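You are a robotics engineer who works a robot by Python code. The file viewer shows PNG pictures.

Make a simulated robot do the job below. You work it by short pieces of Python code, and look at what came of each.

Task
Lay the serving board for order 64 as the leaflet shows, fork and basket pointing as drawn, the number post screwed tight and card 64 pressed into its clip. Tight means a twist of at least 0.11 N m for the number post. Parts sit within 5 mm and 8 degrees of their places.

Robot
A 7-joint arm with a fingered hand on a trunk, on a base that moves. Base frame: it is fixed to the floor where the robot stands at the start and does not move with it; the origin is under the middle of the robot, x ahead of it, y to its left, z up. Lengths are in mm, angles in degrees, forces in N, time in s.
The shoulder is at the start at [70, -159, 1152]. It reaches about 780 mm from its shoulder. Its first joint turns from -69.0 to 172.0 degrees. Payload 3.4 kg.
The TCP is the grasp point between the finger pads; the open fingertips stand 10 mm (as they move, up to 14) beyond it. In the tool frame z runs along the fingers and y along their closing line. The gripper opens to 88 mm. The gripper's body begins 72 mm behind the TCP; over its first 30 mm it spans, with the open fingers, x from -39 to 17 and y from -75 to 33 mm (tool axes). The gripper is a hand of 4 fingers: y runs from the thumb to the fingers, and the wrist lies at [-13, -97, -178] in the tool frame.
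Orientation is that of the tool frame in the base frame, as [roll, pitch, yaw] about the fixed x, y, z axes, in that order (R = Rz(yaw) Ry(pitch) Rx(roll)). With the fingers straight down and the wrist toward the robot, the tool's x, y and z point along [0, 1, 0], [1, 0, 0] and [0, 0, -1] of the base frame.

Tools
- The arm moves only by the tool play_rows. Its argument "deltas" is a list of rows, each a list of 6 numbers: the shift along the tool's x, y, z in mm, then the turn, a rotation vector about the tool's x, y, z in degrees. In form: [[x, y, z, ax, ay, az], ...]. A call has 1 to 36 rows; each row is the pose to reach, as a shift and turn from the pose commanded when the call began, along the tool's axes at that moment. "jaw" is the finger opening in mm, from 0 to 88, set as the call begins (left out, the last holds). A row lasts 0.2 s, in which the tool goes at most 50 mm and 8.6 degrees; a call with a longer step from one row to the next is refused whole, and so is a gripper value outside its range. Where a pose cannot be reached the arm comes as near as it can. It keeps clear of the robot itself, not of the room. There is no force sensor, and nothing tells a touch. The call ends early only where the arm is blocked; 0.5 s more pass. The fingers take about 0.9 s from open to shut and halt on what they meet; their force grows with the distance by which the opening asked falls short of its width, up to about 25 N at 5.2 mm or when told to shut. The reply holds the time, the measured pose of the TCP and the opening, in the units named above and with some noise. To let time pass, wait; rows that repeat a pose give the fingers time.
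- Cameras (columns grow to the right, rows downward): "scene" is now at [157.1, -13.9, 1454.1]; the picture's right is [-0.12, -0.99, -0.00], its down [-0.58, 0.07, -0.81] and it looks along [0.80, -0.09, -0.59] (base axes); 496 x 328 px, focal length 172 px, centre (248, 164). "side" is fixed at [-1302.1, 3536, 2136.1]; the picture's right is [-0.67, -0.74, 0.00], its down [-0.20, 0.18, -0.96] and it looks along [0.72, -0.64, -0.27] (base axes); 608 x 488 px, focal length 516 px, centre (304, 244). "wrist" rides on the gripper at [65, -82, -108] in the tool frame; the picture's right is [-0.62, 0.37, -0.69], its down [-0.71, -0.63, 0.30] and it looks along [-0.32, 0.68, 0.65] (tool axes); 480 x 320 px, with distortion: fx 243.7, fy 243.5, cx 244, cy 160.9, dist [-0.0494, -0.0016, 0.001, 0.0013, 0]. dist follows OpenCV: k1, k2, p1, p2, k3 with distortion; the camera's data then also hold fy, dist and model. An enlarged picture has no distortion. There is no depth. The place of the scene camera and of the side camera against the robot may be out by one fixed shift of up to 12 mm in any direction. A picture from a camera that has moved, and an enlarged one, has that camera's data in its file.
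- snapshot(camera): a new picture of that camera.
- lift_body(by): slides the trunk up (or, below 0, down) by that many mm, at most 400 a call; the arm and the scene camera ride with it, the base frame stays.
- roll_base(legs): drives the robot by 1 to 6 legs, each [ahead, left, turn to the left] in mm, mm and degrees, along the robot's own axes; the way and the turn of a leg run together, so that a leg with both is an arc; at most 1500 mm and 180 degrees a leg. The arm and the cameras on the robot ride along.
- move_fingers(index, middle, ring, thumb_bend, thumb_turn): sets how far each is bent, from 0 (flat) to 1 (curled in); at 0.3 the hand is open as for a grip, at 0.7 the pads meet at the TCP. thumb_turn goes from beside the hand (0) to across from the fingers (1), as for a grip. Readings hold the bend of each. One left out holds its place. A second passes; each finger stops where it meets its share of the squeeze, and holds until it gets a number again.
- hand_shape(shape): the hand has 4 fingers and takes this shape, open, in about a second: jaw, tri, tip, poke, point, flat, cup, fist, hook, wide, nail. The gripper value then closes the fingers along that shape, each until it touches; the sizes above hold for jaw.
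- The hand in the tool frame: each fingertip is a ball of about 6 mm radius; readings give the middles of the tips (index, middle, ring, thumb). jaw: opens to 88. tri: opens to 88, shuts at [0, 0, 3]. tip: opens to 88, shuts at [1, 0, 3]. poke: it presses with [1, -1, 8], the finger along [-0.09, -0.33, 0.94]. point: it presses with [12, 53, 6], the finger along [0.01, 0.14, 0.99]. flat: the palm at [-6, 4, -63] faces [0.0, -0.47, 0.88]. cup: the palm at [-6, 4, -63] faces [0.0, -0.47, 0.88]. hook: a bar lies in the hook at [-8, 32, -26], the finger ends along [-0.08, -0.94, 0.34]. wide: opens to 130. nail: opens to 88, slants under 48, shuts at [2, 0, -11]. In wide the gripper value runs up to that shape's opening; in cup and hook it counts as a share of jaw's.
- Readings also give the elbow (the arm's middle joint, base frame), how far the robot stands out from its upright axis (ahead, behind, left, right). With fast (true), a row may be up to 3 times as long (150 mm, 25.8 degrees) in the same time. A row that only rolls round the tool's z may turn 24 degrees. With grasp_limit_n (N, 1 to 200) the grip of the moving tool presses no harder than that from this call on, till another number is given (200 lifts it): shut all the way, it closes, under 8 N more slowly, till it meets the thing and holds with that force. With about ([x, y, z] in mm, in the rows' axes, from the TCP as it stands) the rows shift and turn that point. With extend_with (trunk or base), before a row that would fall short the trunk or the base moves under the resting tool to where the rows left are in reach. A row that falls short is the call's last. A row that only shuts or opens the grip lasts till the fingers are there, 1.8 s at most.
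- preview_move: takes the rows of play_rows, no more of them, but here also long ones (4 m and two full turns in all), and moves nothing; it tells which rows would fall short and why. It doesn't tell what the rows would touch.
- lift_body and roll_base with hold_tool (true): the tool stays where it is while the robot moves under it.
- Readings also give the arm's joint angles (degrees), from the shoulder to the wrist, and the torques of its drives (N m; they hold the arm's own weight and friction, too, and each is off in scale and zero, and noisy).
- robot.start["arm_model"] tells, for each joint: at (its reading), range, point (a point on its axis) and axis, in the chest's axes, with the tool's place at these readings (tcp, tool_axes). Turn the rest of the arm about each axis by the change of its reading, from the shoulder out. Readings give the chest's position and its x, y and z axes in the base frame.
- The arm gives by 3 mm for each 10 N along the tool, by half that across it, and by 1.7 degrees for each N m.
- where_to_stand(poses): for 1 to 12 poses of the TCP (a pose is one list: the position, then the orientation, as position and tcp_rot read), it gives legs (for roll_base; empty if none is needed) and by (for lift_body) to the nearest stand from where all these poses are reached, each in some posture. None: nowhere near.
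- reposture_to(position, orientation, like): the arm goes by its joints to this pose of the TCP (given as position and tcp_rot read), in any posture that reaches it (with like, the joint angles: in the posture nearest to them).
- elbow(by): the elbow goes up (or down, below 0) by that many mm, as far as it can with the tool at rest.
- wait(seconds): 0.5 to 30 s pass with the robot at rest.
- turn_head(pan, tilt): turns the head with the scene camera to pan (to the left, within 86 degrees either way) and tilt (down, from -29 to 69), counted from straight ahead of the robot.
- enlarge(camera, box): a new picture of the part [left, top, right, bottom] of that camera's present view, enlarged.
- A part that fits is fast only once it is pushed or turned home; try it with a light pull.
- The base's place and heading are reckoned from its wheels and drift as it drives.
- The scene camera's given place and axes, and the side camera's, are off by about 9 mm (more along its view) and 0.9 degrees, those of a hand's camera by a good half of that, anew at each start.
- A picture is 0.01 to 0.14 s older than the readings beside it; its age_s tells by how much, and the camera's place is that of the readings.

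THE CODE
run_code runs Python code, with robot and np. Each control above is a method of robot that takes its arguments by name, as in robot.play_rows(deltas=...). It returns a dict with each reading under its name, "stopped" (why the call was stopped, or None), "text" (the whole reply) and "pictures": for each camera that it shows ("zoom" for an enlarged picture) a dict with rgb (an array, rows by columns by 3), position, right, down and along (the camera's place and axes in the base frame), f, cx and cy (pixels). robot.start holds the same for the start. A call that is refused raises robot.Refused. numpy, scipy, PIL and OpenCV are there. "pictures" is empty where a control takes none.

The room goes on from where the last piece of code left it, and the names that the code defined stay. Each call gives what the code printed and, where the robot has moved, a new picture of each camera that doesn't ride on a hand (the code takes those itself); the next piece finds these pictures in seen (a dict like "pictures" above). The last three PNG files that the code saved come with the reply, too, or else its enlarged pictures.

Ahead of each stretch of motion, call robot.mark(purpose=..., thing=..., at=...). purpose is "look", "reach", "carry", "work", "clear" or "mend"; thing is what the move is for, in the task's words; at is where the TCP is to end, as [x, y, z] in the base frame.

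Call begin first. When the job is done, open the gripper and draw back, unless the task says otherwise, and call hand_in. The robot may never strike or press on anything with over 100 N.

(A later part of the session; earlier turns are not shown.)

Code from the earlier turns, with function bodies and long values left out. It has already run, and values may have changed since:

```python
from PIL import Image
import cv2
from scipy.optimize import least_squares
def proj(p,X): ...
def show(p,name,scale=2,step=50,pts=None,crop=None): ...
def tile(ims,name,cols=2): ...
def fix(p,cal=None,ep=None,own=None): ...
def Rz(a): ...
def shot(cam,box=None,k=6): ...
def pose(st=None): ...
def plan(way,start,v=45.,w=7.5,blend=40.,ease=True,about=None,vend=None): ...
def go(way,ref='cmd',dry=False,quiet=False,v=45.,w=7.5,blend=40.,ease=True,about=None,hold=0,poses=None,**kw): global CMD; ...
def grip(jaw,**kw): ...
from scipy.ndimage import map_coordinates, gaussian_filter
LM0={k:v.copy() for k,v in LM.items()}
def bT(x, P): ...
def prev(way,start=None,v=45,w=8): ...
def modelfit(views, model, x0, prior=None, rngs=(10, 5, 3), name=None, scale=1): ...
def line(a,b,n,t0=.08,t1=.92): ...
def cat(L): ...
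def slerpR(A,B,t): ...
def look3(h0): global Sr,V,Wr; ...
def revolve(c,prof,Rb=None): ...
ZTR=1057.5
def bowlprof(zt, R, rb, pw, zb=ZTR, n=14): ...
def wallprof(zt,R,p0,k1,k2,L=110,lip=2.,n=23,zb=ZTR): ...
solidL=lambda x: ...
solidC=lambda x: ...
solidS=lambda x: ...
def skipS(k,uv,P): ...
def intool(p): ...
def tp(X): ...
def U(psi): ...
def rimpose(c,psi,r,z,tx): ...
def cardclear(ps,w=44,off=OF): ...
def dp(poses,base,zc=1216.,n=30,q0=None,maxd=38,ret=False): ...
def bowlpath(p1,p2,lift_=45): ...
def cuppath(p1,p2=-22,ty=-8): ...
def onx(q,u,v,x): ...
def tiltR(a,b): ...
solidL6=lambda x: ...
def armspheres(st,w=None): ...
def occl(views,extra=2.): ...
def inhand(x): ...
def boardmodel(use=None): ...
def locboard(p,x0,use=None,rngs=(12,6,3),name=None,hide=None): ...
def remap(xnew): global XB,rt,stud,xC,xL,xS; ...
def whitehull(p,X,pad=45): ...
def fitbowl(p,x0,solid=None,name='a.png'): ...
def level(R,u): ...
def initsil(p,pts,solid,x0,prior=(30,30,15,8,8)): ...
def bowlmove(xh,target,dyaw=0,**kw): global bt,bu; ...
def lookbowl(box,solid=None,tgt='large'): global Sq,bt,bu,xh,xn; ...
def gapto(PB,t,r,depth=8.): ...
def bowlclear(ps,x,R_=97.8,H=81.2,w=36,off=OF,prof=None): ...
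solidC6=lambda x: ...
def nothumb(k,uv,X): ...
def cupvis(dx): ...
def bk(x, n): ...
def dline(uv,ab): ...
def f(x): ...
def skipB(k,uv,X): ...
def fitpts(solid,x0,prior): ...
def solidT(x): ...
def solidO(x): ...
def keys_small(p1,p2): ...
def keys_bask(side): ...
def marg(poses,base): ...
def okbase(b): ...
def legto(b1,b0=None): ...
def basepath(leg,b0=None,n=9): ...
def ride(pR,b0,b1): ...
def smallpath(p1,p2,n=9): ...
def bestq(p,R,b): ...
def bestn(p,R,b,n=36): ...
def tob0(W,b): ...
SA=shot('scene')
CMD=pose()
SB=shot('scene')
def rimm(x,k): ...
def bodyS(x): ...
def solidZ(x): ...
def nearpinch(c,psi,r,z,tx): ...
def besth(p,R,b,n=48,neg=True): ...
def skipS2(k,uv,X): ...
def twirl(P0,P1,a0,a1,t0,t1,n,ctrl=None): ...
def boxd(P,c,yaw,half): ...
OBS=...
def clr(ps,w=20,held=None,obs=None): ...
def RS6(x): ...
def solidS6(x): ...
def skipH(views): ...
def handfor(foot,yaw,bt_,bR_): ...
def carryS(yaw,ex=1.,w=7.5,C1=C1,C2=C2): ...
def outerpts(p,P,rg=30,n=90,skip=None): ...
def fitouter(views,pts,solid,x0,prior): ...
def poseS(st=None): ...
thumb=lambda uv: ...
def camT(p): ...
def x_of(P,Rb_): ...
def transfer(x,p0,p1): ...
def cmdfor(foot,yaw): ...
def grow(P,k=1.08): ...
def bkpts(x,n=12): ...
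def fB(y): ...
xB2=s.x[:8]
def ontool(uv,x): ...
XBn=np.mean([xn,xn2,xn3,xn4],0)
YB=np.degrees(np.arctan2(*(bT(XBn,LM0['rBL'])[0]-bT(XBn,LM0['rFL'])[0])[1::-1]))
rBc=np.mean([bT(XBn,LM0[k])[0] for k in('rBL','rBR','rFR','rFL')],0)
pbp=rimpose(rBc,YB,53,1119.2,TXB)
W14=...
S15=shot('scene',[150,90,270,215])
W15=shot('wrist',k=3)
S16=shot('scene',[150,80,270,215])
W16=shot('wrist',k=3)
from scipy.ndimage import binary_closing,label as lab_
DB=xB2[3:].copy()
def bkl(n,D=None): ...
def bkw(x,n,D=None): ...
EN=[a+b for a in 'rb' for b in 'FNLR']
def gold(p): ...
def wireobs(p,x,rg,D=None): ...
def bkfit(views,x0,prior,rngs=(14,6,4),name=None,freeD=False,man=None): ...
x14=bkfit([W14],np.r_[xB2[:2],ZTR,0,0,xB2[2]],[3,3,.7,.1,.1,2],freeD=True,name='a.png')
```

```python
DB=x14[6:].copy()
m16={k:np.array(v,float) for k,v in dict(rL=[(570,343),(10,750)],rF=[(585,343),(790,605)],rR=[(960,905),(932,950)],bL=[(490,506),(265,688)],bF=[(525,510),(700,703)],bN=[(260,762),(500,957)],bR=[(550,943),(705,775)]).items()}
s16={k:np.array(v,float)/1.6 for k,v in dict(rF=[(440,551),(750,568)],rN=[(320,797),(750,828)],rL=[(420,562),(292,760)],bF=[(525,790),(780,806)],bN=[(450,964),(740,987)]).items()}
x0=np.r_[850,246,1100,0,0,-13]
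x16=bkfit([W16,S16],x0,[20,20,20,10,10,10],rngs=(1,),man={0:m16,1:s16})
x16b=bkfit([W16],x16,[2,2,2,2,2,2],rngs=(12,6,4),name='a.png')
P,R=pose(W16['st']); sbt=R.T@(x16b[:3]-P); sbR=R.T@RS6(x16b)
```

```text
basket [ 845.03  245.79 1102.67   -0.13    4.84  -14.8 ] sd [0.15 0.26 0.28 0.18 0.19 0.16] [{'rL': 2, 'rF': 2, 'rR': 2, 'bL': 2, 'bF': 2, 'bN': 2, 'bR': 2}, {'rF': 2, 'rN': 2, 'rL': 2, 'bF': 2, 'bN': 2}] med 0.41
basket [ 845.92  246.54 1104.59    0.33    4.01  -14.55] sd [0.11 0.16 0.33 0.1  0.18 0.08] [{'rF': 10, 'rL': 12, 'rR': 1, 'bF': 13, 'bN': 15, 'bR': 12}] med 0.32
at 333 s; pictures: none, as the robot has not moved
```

```python
P,R=pose(); OFm=np.array([.8,.8,-1.]); dRm=R@CMD[1].T; sbt=R.T@(x16b[:3]-[0,0,.7]-(CMD[0]+OFm))
BK=np.vstack([np.linspace(*bkl(n),8) for n in EN]+[np.c_[np.linspace(-60,-152,6),np.full(6,s_*22),np.full(6,z_)] for s_ in(-1,1) for z_ in(70,100)]); heldB=BK@sbR.T+sbt
F0=x16b[:3]; F1=np.r_[rBc[:2],1086.]; C1=np.array([800,60,1122.]); C2=np.array([650,-230,1128.]); Wc=[]
for t_ in np.linspace(0,1,11)[1:]:
    F=(1-t_)**3*F0+3*t_*(1-t_)**2*C1+3*t_*t_*(1-t_)*C2+t_**3*F1; p_,R_=cmdfor(F,YB); R_=slerpR(CMD[1],R_,min(1,t_*1.5)); Wc.append((F-OFm-dRm@R_@sbt,R_))
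psk=plan(Wc,CMD,36,7,20); OBS['fork']=([670,80,1065],-11,[20,100,14]); OBS['board']=([604,-508,1060],YB,[134.5,268,10.75])
print(len(psk),clr(psk,8,heldB),min(np.linalg.norm(p+R@[-13,-97,-178]-[855,15,1476]) for p,R in psk),psk[-1][0]); go(None,poses=psk,dry=True); prev(Wc+[cmdfor(np.r_[rBc[:2],1060],YB)]);
```

```text
19 {'c46': (80, 3, 133, 1), 'bask': (4, 0, 0, 0), 'c64': (38, 18, 98, 18), 'post': (44, 18, 45, 18), 'cup': (118, 18, 79, 18), 'tray': (88, 0, 47, 0), 'large': (159, 18, 113, 18), 'small': (105, 18, 37, 18), 'fork': (144, 9, 47, 10), 'board': (59, 18, 17, 18)} 102.37214781287577 [ 678.46 -330.7  1144.53]
19 rows; every row is in reach
fingertips at the last pose, as now bent (base frame): [[683.0, -324.0, 1140.0], [681.0, -339.0, 1139.0], [700.0, -354.0, 1195.0], [673.0, -330.0, 1147.0]]
15 every row is in reach
fingertips at the last pose, as now bent (base frame): [[683.0, -324.0, 1114.0], [681.0, -339.0, 1113.0], [700.0, -354.0, 1169.0], [673.0, -331.0, 1121.0]]
at 333 s; pictures: scene, side
```

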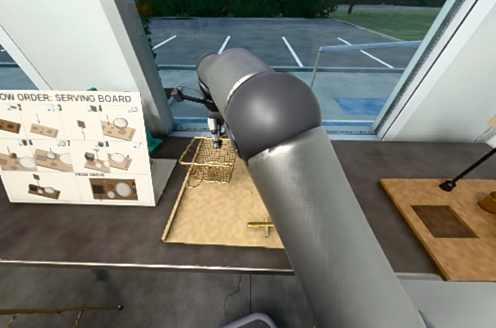

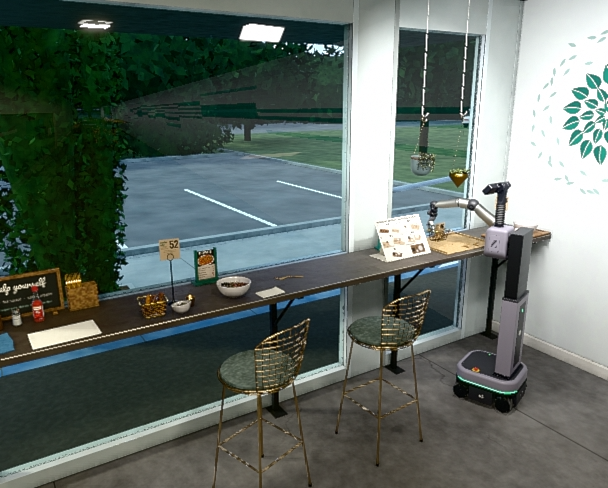

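```python
OBS.pop('bask'); go(None,poses=psk); W17=shot('wrist',k=3)
x17=bkfit([W17],transfer(x16b,W16,W17),[2,2,2,2,2,2],rngs=(14,6,4))
def showB(p,x,xb,name='b.png'):
    pts=np.vstack([np.linspace(*bkw(x,n),20) for n in EN]+[bT(xb,boardmodel()[0])]); q=fix(p); pts=pts[(pts-q['position'])@q['along']>20]; show(p,name,1.25,100,pts=proj(q,pts))
showB(W17,x17,XBn)
```

```text
{'time': 336.8, 'position': [678.2, -330.9, 1147.8], 'tcp_rot': [-151.0, -0.4, 85.6], 'width': 0.4, 'bend': [0.7, 0.7, 1.0, 0.7, 1.0], 'fingertips': [[6.6, 5.6, 2.2], [-8.9, 4.0, 2.8], [-21.6, -2.9, -55.0], [-1.1, -7.6, 1.7]], 'joint angles': [156.8, 32.9, -68.6, 70.0, 18.9, -68.7, -63.8], 'joint torques': [3.58, -13.76, -0.53, -4.36, -0.04, 0.07, -0.09], 'elbow': [554.3, -83.5, 1413.5], 'chest position': [334.3, 213.2, 1216.0], 'robot x, y, heading': [334.7, 216.6, 9.8]}
meas-cmd [-0.26 -0.2   3.27] [0.01 0.02 0.17]
basket [ 623.56 -328.49 1090.34    0.63   -0.07   -6.84] sd [0.09 0.35 0.22 0.24 0.14 0.07] [{'rF': 10, 'rL': 12, 'rR': 1, 'bF': 16, 'bN': 15}] med 0.18
at 337 s; pictures: scene, side, b.png
```

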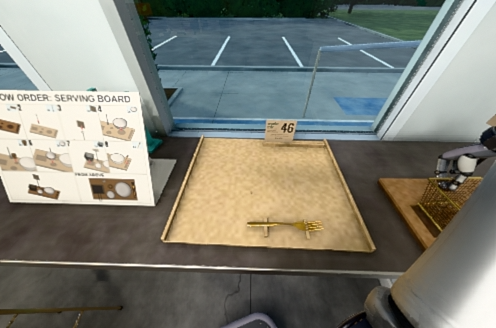

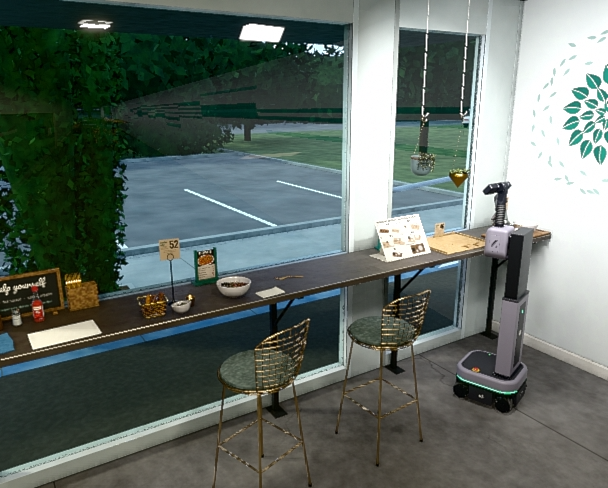

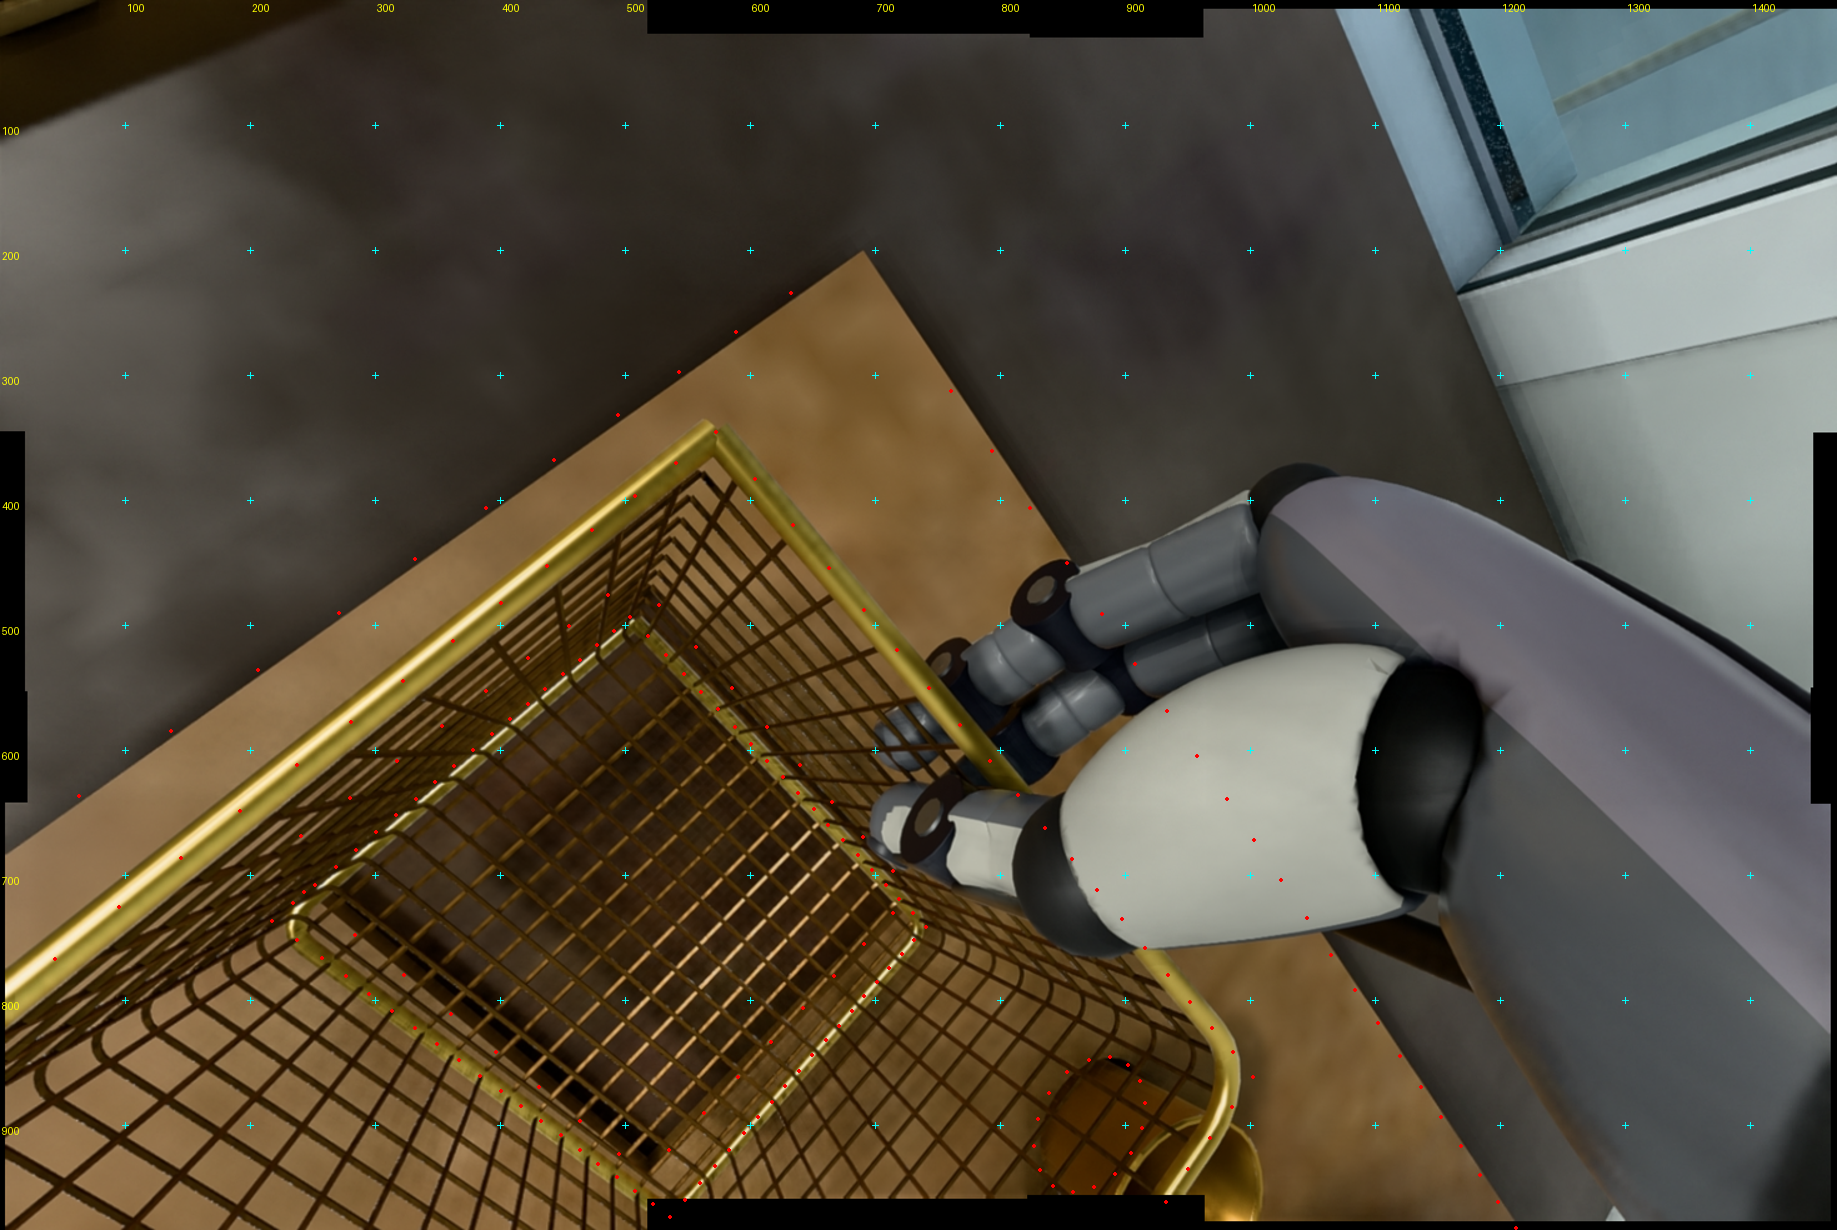

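```python
def locedges(p,x0,hideB,rngs=(10,5,3)):
    P,T=cat([line(LM0['bFL'],LM0['bBL'],40),line(LM0['bBL'],LM0['bBR'],60)]); sk=occl([p],6); q=fix(p); X=bT(x0,P); keep=np.array([not sk(0,None,X_) for X_ in X])
    hull=cv2.convexHull(proj(q,hideB).astype(np.float32)); keep&=np.array([cv2.pointPolygonTest(hull,(float(u),float(v)),True)<-22 for u,v in proj(q,X)])
    P,T=P[keep],T[keep]; return modelfit([p],lambda x,k:(bT(x,P),T@Rz(x[2]).T),x0,rngs=rngs)
def recB(xb): return np.mean([bT(xb,LM0[k])[0] for k in('rBL','rBR','rFR','rFL')],0),np.degrees(np.arctan2(*(bT(xb,LM0['rBL'])[0]-bT(xb,LM0['rFL'])[0])[1::-1]))
bh=lambda x:np.vstack([bkw(x,n) for n in EN])
xb17=locedges(W17,XBn,bh(x17)); c,yb=recB(xb17); print('wrist: off',x17[:3]-c,x17[5]-yb)
S17=shot('scene',[370,130,496,270]); xs17=locedges(S17,XBn,bh(x17)); c2,yb2=recB(xs17); print(c,c2)
q=fix(S17); show(S17,'a.png',2,50,pts=proj(q,np.vstack([np.linspace(*bkw(x17,n),20) for n in EN]+[bT(xs17,boardmodel(['rBLrBR','rBRrFR','rFRrFL','rFLrBL'])[0])])))
SF=shot('scene',[235,205,335,245])
```

```text
fit [-8.66 -9.93  0.01] sd [0.16 0.04 0.03] n [38] med 0.02
wrist: off [-3.46 -0.8  19.59] 1.70174871133809
fit [-8.16 -8.32  0.35] sd [0.41 0.2  0.13] n [34] med 0.05
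[ 627.02 -327.69 1070.75] [ 626.42 -325.95 1070.75]
at 337 s; pictures: a.png
```

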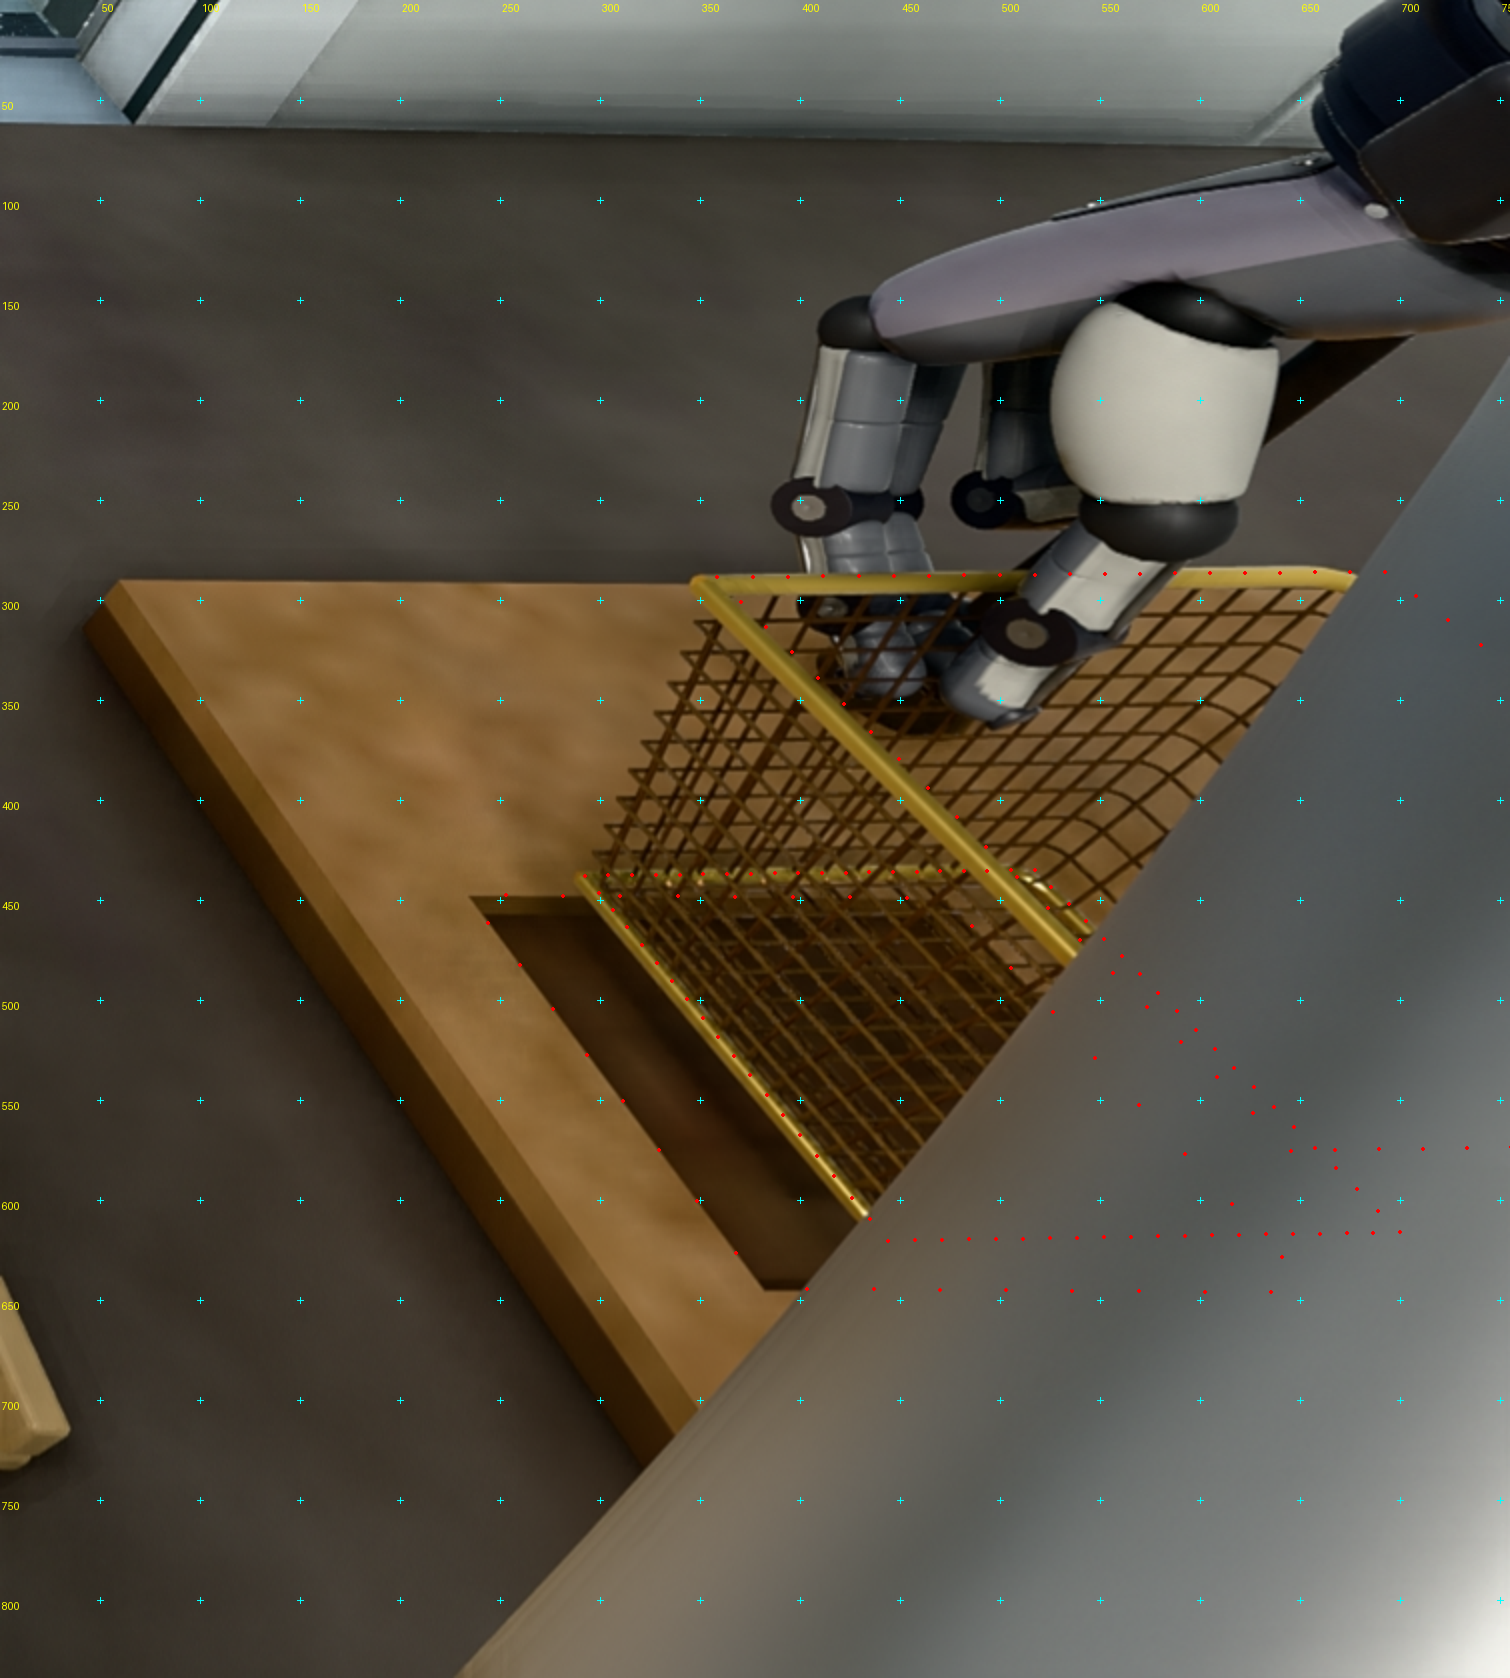

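```python
def sethold(x,st=None):
    global sbt,sbR,OFm,dRm
    P,R=pose(); sbt=R.T@(x[:3]-P); sbR=R.T@RS6(x); OFm=P-CMD[0]; dRm=R@CMD[1].T
sethold(x17); go([cmdfor(np.r_[c[:2]+[0,.3],1074.5],yb)],v=6,w=2); W18=shot('wrist',k=3)
x18=bkfit([W18],transfer(x17,W17,W18),[1,1,1,1,1,1],rngs=(10,6,4)); xb18=locedges(W18,xb17,bh(x18)); c,yb=recB(xb18); print('wrist: off',x18[:3]-c,x18[5]-yb); showB(W18,x18,xb18)
S18=shot('scene',[370,130,496,270]); show(S18,'a.png',3,0,crop=(200,380,600,700))
```

```text
{'time': 338.4, 'position': [682.2, -332.6, 1130.6], 'tcp_rot': [-151.1, 0.4, 84.0], 'width': 0.4, 'bend': [0.7, 0.7, 1.0, 0.7, 1.0], 'fingertips': [[6.6, 5.6, 2.2], [-8.9, 4.0, 2.8], [-21.6, -2.9, -55.0], [-1.1, -7.6, 1.7]], 'joint angles': [155.4, 33.2, -67.6, 71.9, 19.5, -65.0, -62.6], 'joint torques': [3.69, -14.84, -0.04, -3.82, 0.09, 0.07, 0.02], 'elbow': [559.8, -84.1, 1413.2], 'chest position': [334.4, 213.3, 1216.0], 'robot x, y, heading': [334.7, 216.6, 9.8]}
meas-cmd [ 0.29 -2.    1.95] [-0.17 -0.08  0.27]
basket [ 629.07 -327.46 1072.41   -0.35   -0.01   -8.39] sd [0.08 0.14 0.26 0.09 0.13 0.07] [{'rF': 10, 'rL': 11, 'rR': 1, 'bF': 16, 'bN': 15, 'bR': 10}] med 0.18
fit [-7.5  -9.19  0.07] sd [0.16 0.04 0.03] n [36] med 0.01
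wrist: off [ 1.08 -0.53  1.66] 0.08466883668341474
at 338 s; pictures: scene, side, b.png, a.png
```

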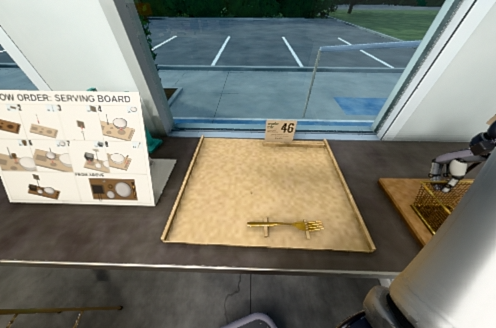

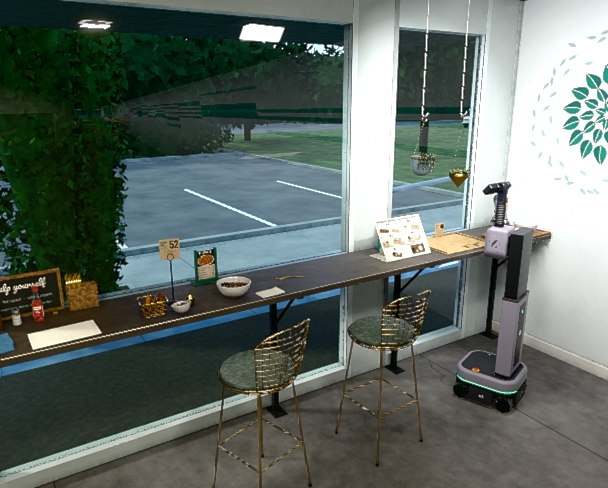

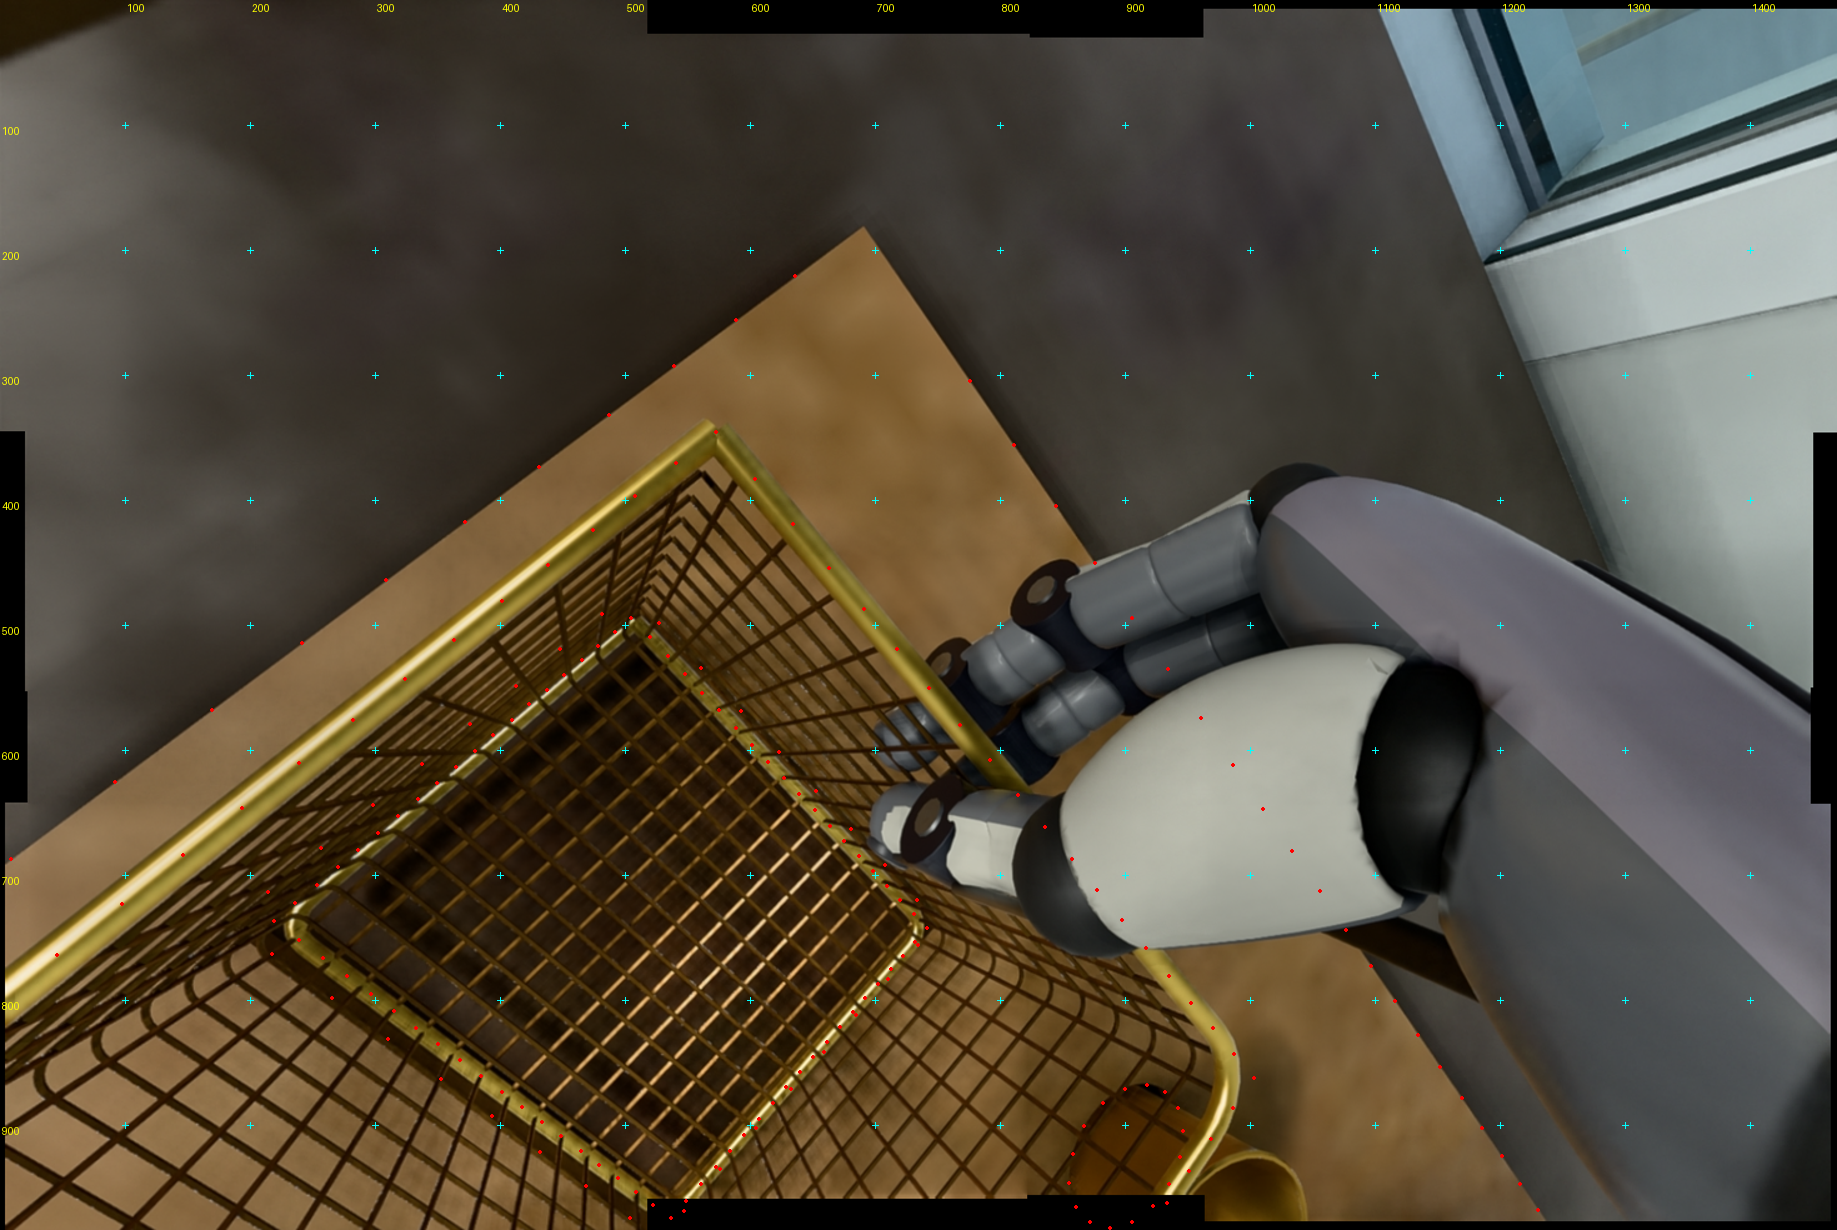

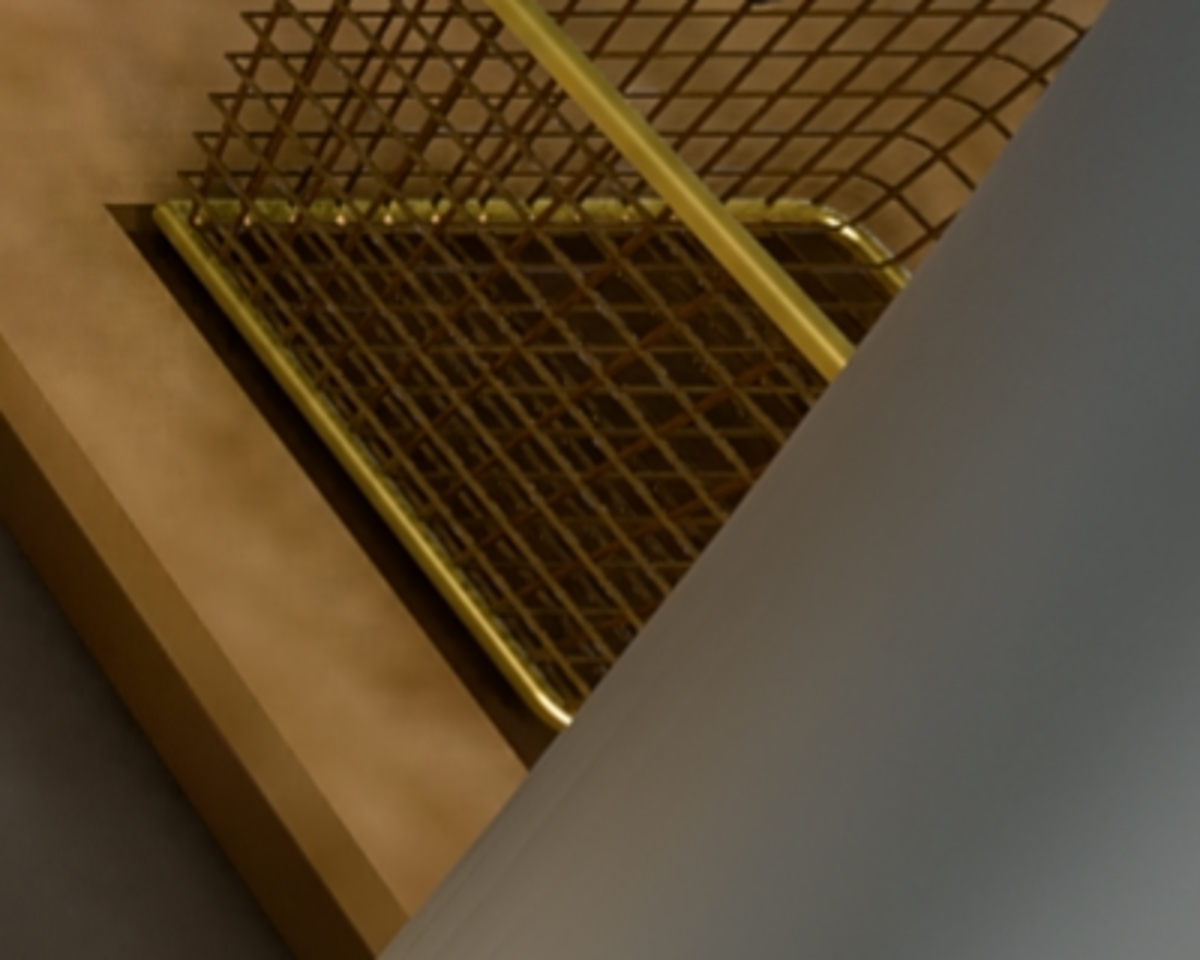

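```python
go([(CMD[0]+[-.9,.8,-2],CMD[1]),(CMD[0]+[-.9,.8,-10.8],CMD[1])],v=3.5,blend=2); W19=shot('wrist',k=3)
x19=bkfit([W19],transfer(x18,W18,W19),[1,1,1,1,1,1],rngs=(10,6,4)); xb19=locedges(W19,xb18,bh(x19)); c,yb=recB(xb19); print('wrist: off',x19[:3]-c,x19[5]-yb,transfer(x18,W18,W19))
S19=shot('scene',[370,130,496,270]); show(S19,'a.png',3,0,crop=(200,380,600,700))
```

```text
{'time': 339.8, 'position': [681.7, -329.3, 1119.5], 'tcp_rot': [-151.1, 0.4, 84.0], 'width': 0.4, 'bend': [0.7, 0.71, 1.0, 0.7, 1.0], 'fingertips': [[6.6, 5.6, 2.2], [-8.9, 4.0, 2.8], [-21.6, -2.9, -55.0], [-1.1, -7.6, 1.7]], 'joint angles': [155.2, 33.5, -67.1, 73.6, 19.5, -63.0, -62.9], 'joint torques': [4.21, -13.69, -0.08, -3.07, 0.16, -0.15, -0.03], 'elbow': [556.6, -83.5, 1414.5], 'chest position': [334.3, 213.1, 1216.0], 'robot x, y, heading': [334.7, 216.6, 9.8]}
meas-cmd [0.69 0.5  1.65] [-0.17 -0.08  0.27]
basket [ 626.71 -327.59 1061.81   -0.02    0.65   -8.04] sd [0.09 0.16 0.3  0.1  0.15 0.07] [{'rF': 10, 'rL': 12, 'rR': 1, 'bF': 16, 'bN': 14, 'bR': 10}] med 0.31
fit [ -8.98 -10.75   0.1 ] sd [0.15 0.04 0.03] n [35] med 0.02
wrist: off [ 0.31  0.89 -8.94] 0.4104174211355893 [ 627.35 -327.43 1061.95   -0.48   -0.02   -8.36]
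at 340 s; pictures: scene, side, a.png
```

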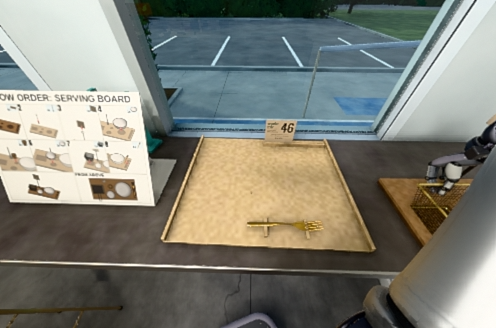

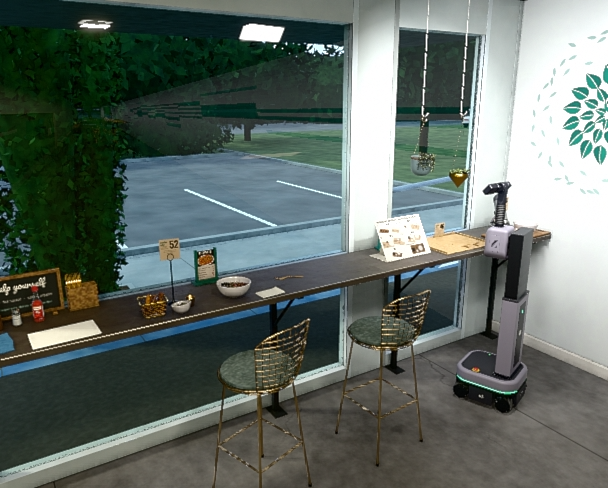

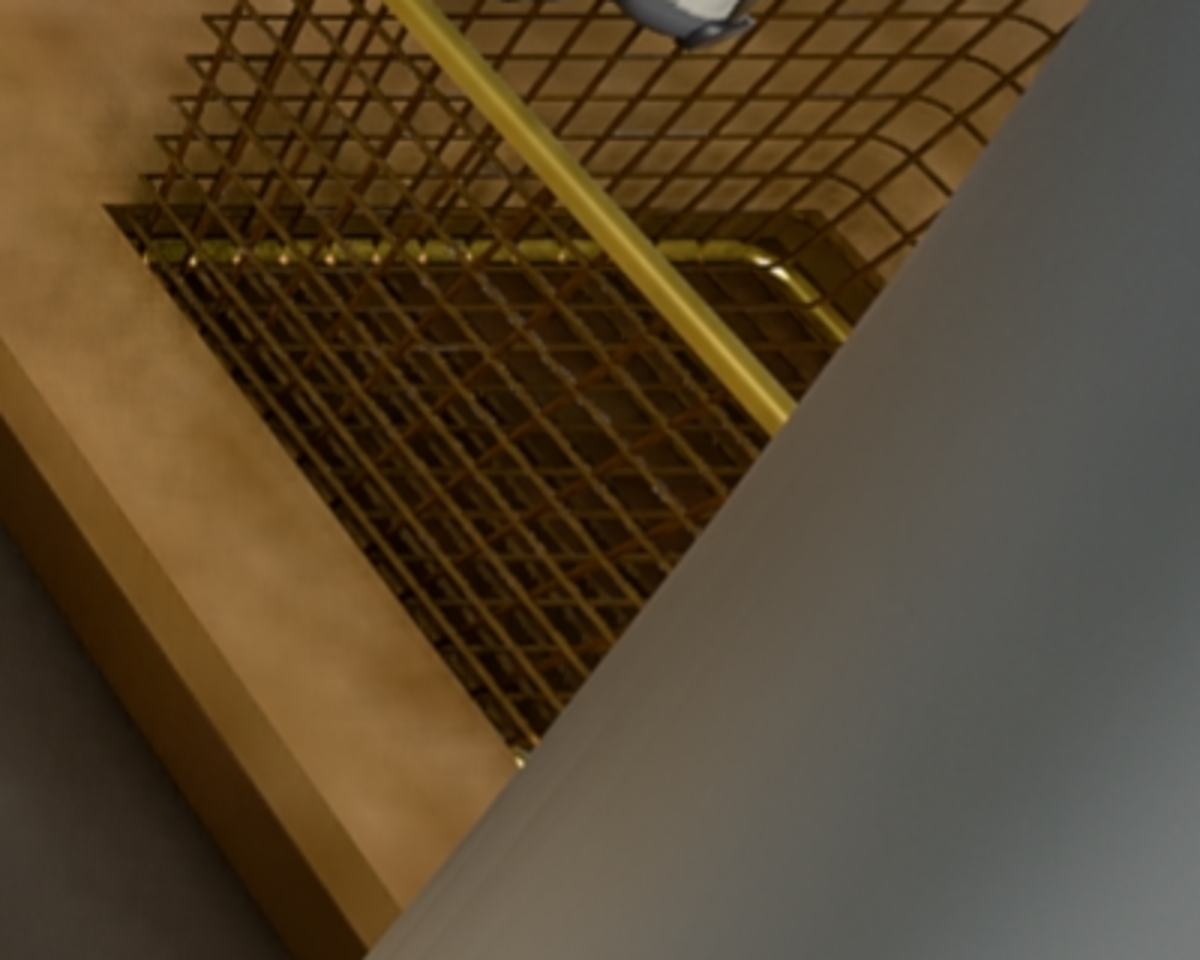

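```python
print(SF['rgb'].shape); show(SF,'a.png',3,20)
uv=proj(fix(SA),np.array([[690,175,1062.],[655,-12,1070]])); print(uv)
show(SA,'b.png',2.2,20,crop=(0,1480,800,1966))
show(SB,'c.png',8,0,crop=(770,1060,870,1220))
```

```text
(328, 599, 3)
[[   1.84 2021.92]
 [ 719.93 1567.98]]
at 340 s; pictures: a.png, b.png, c.png
```

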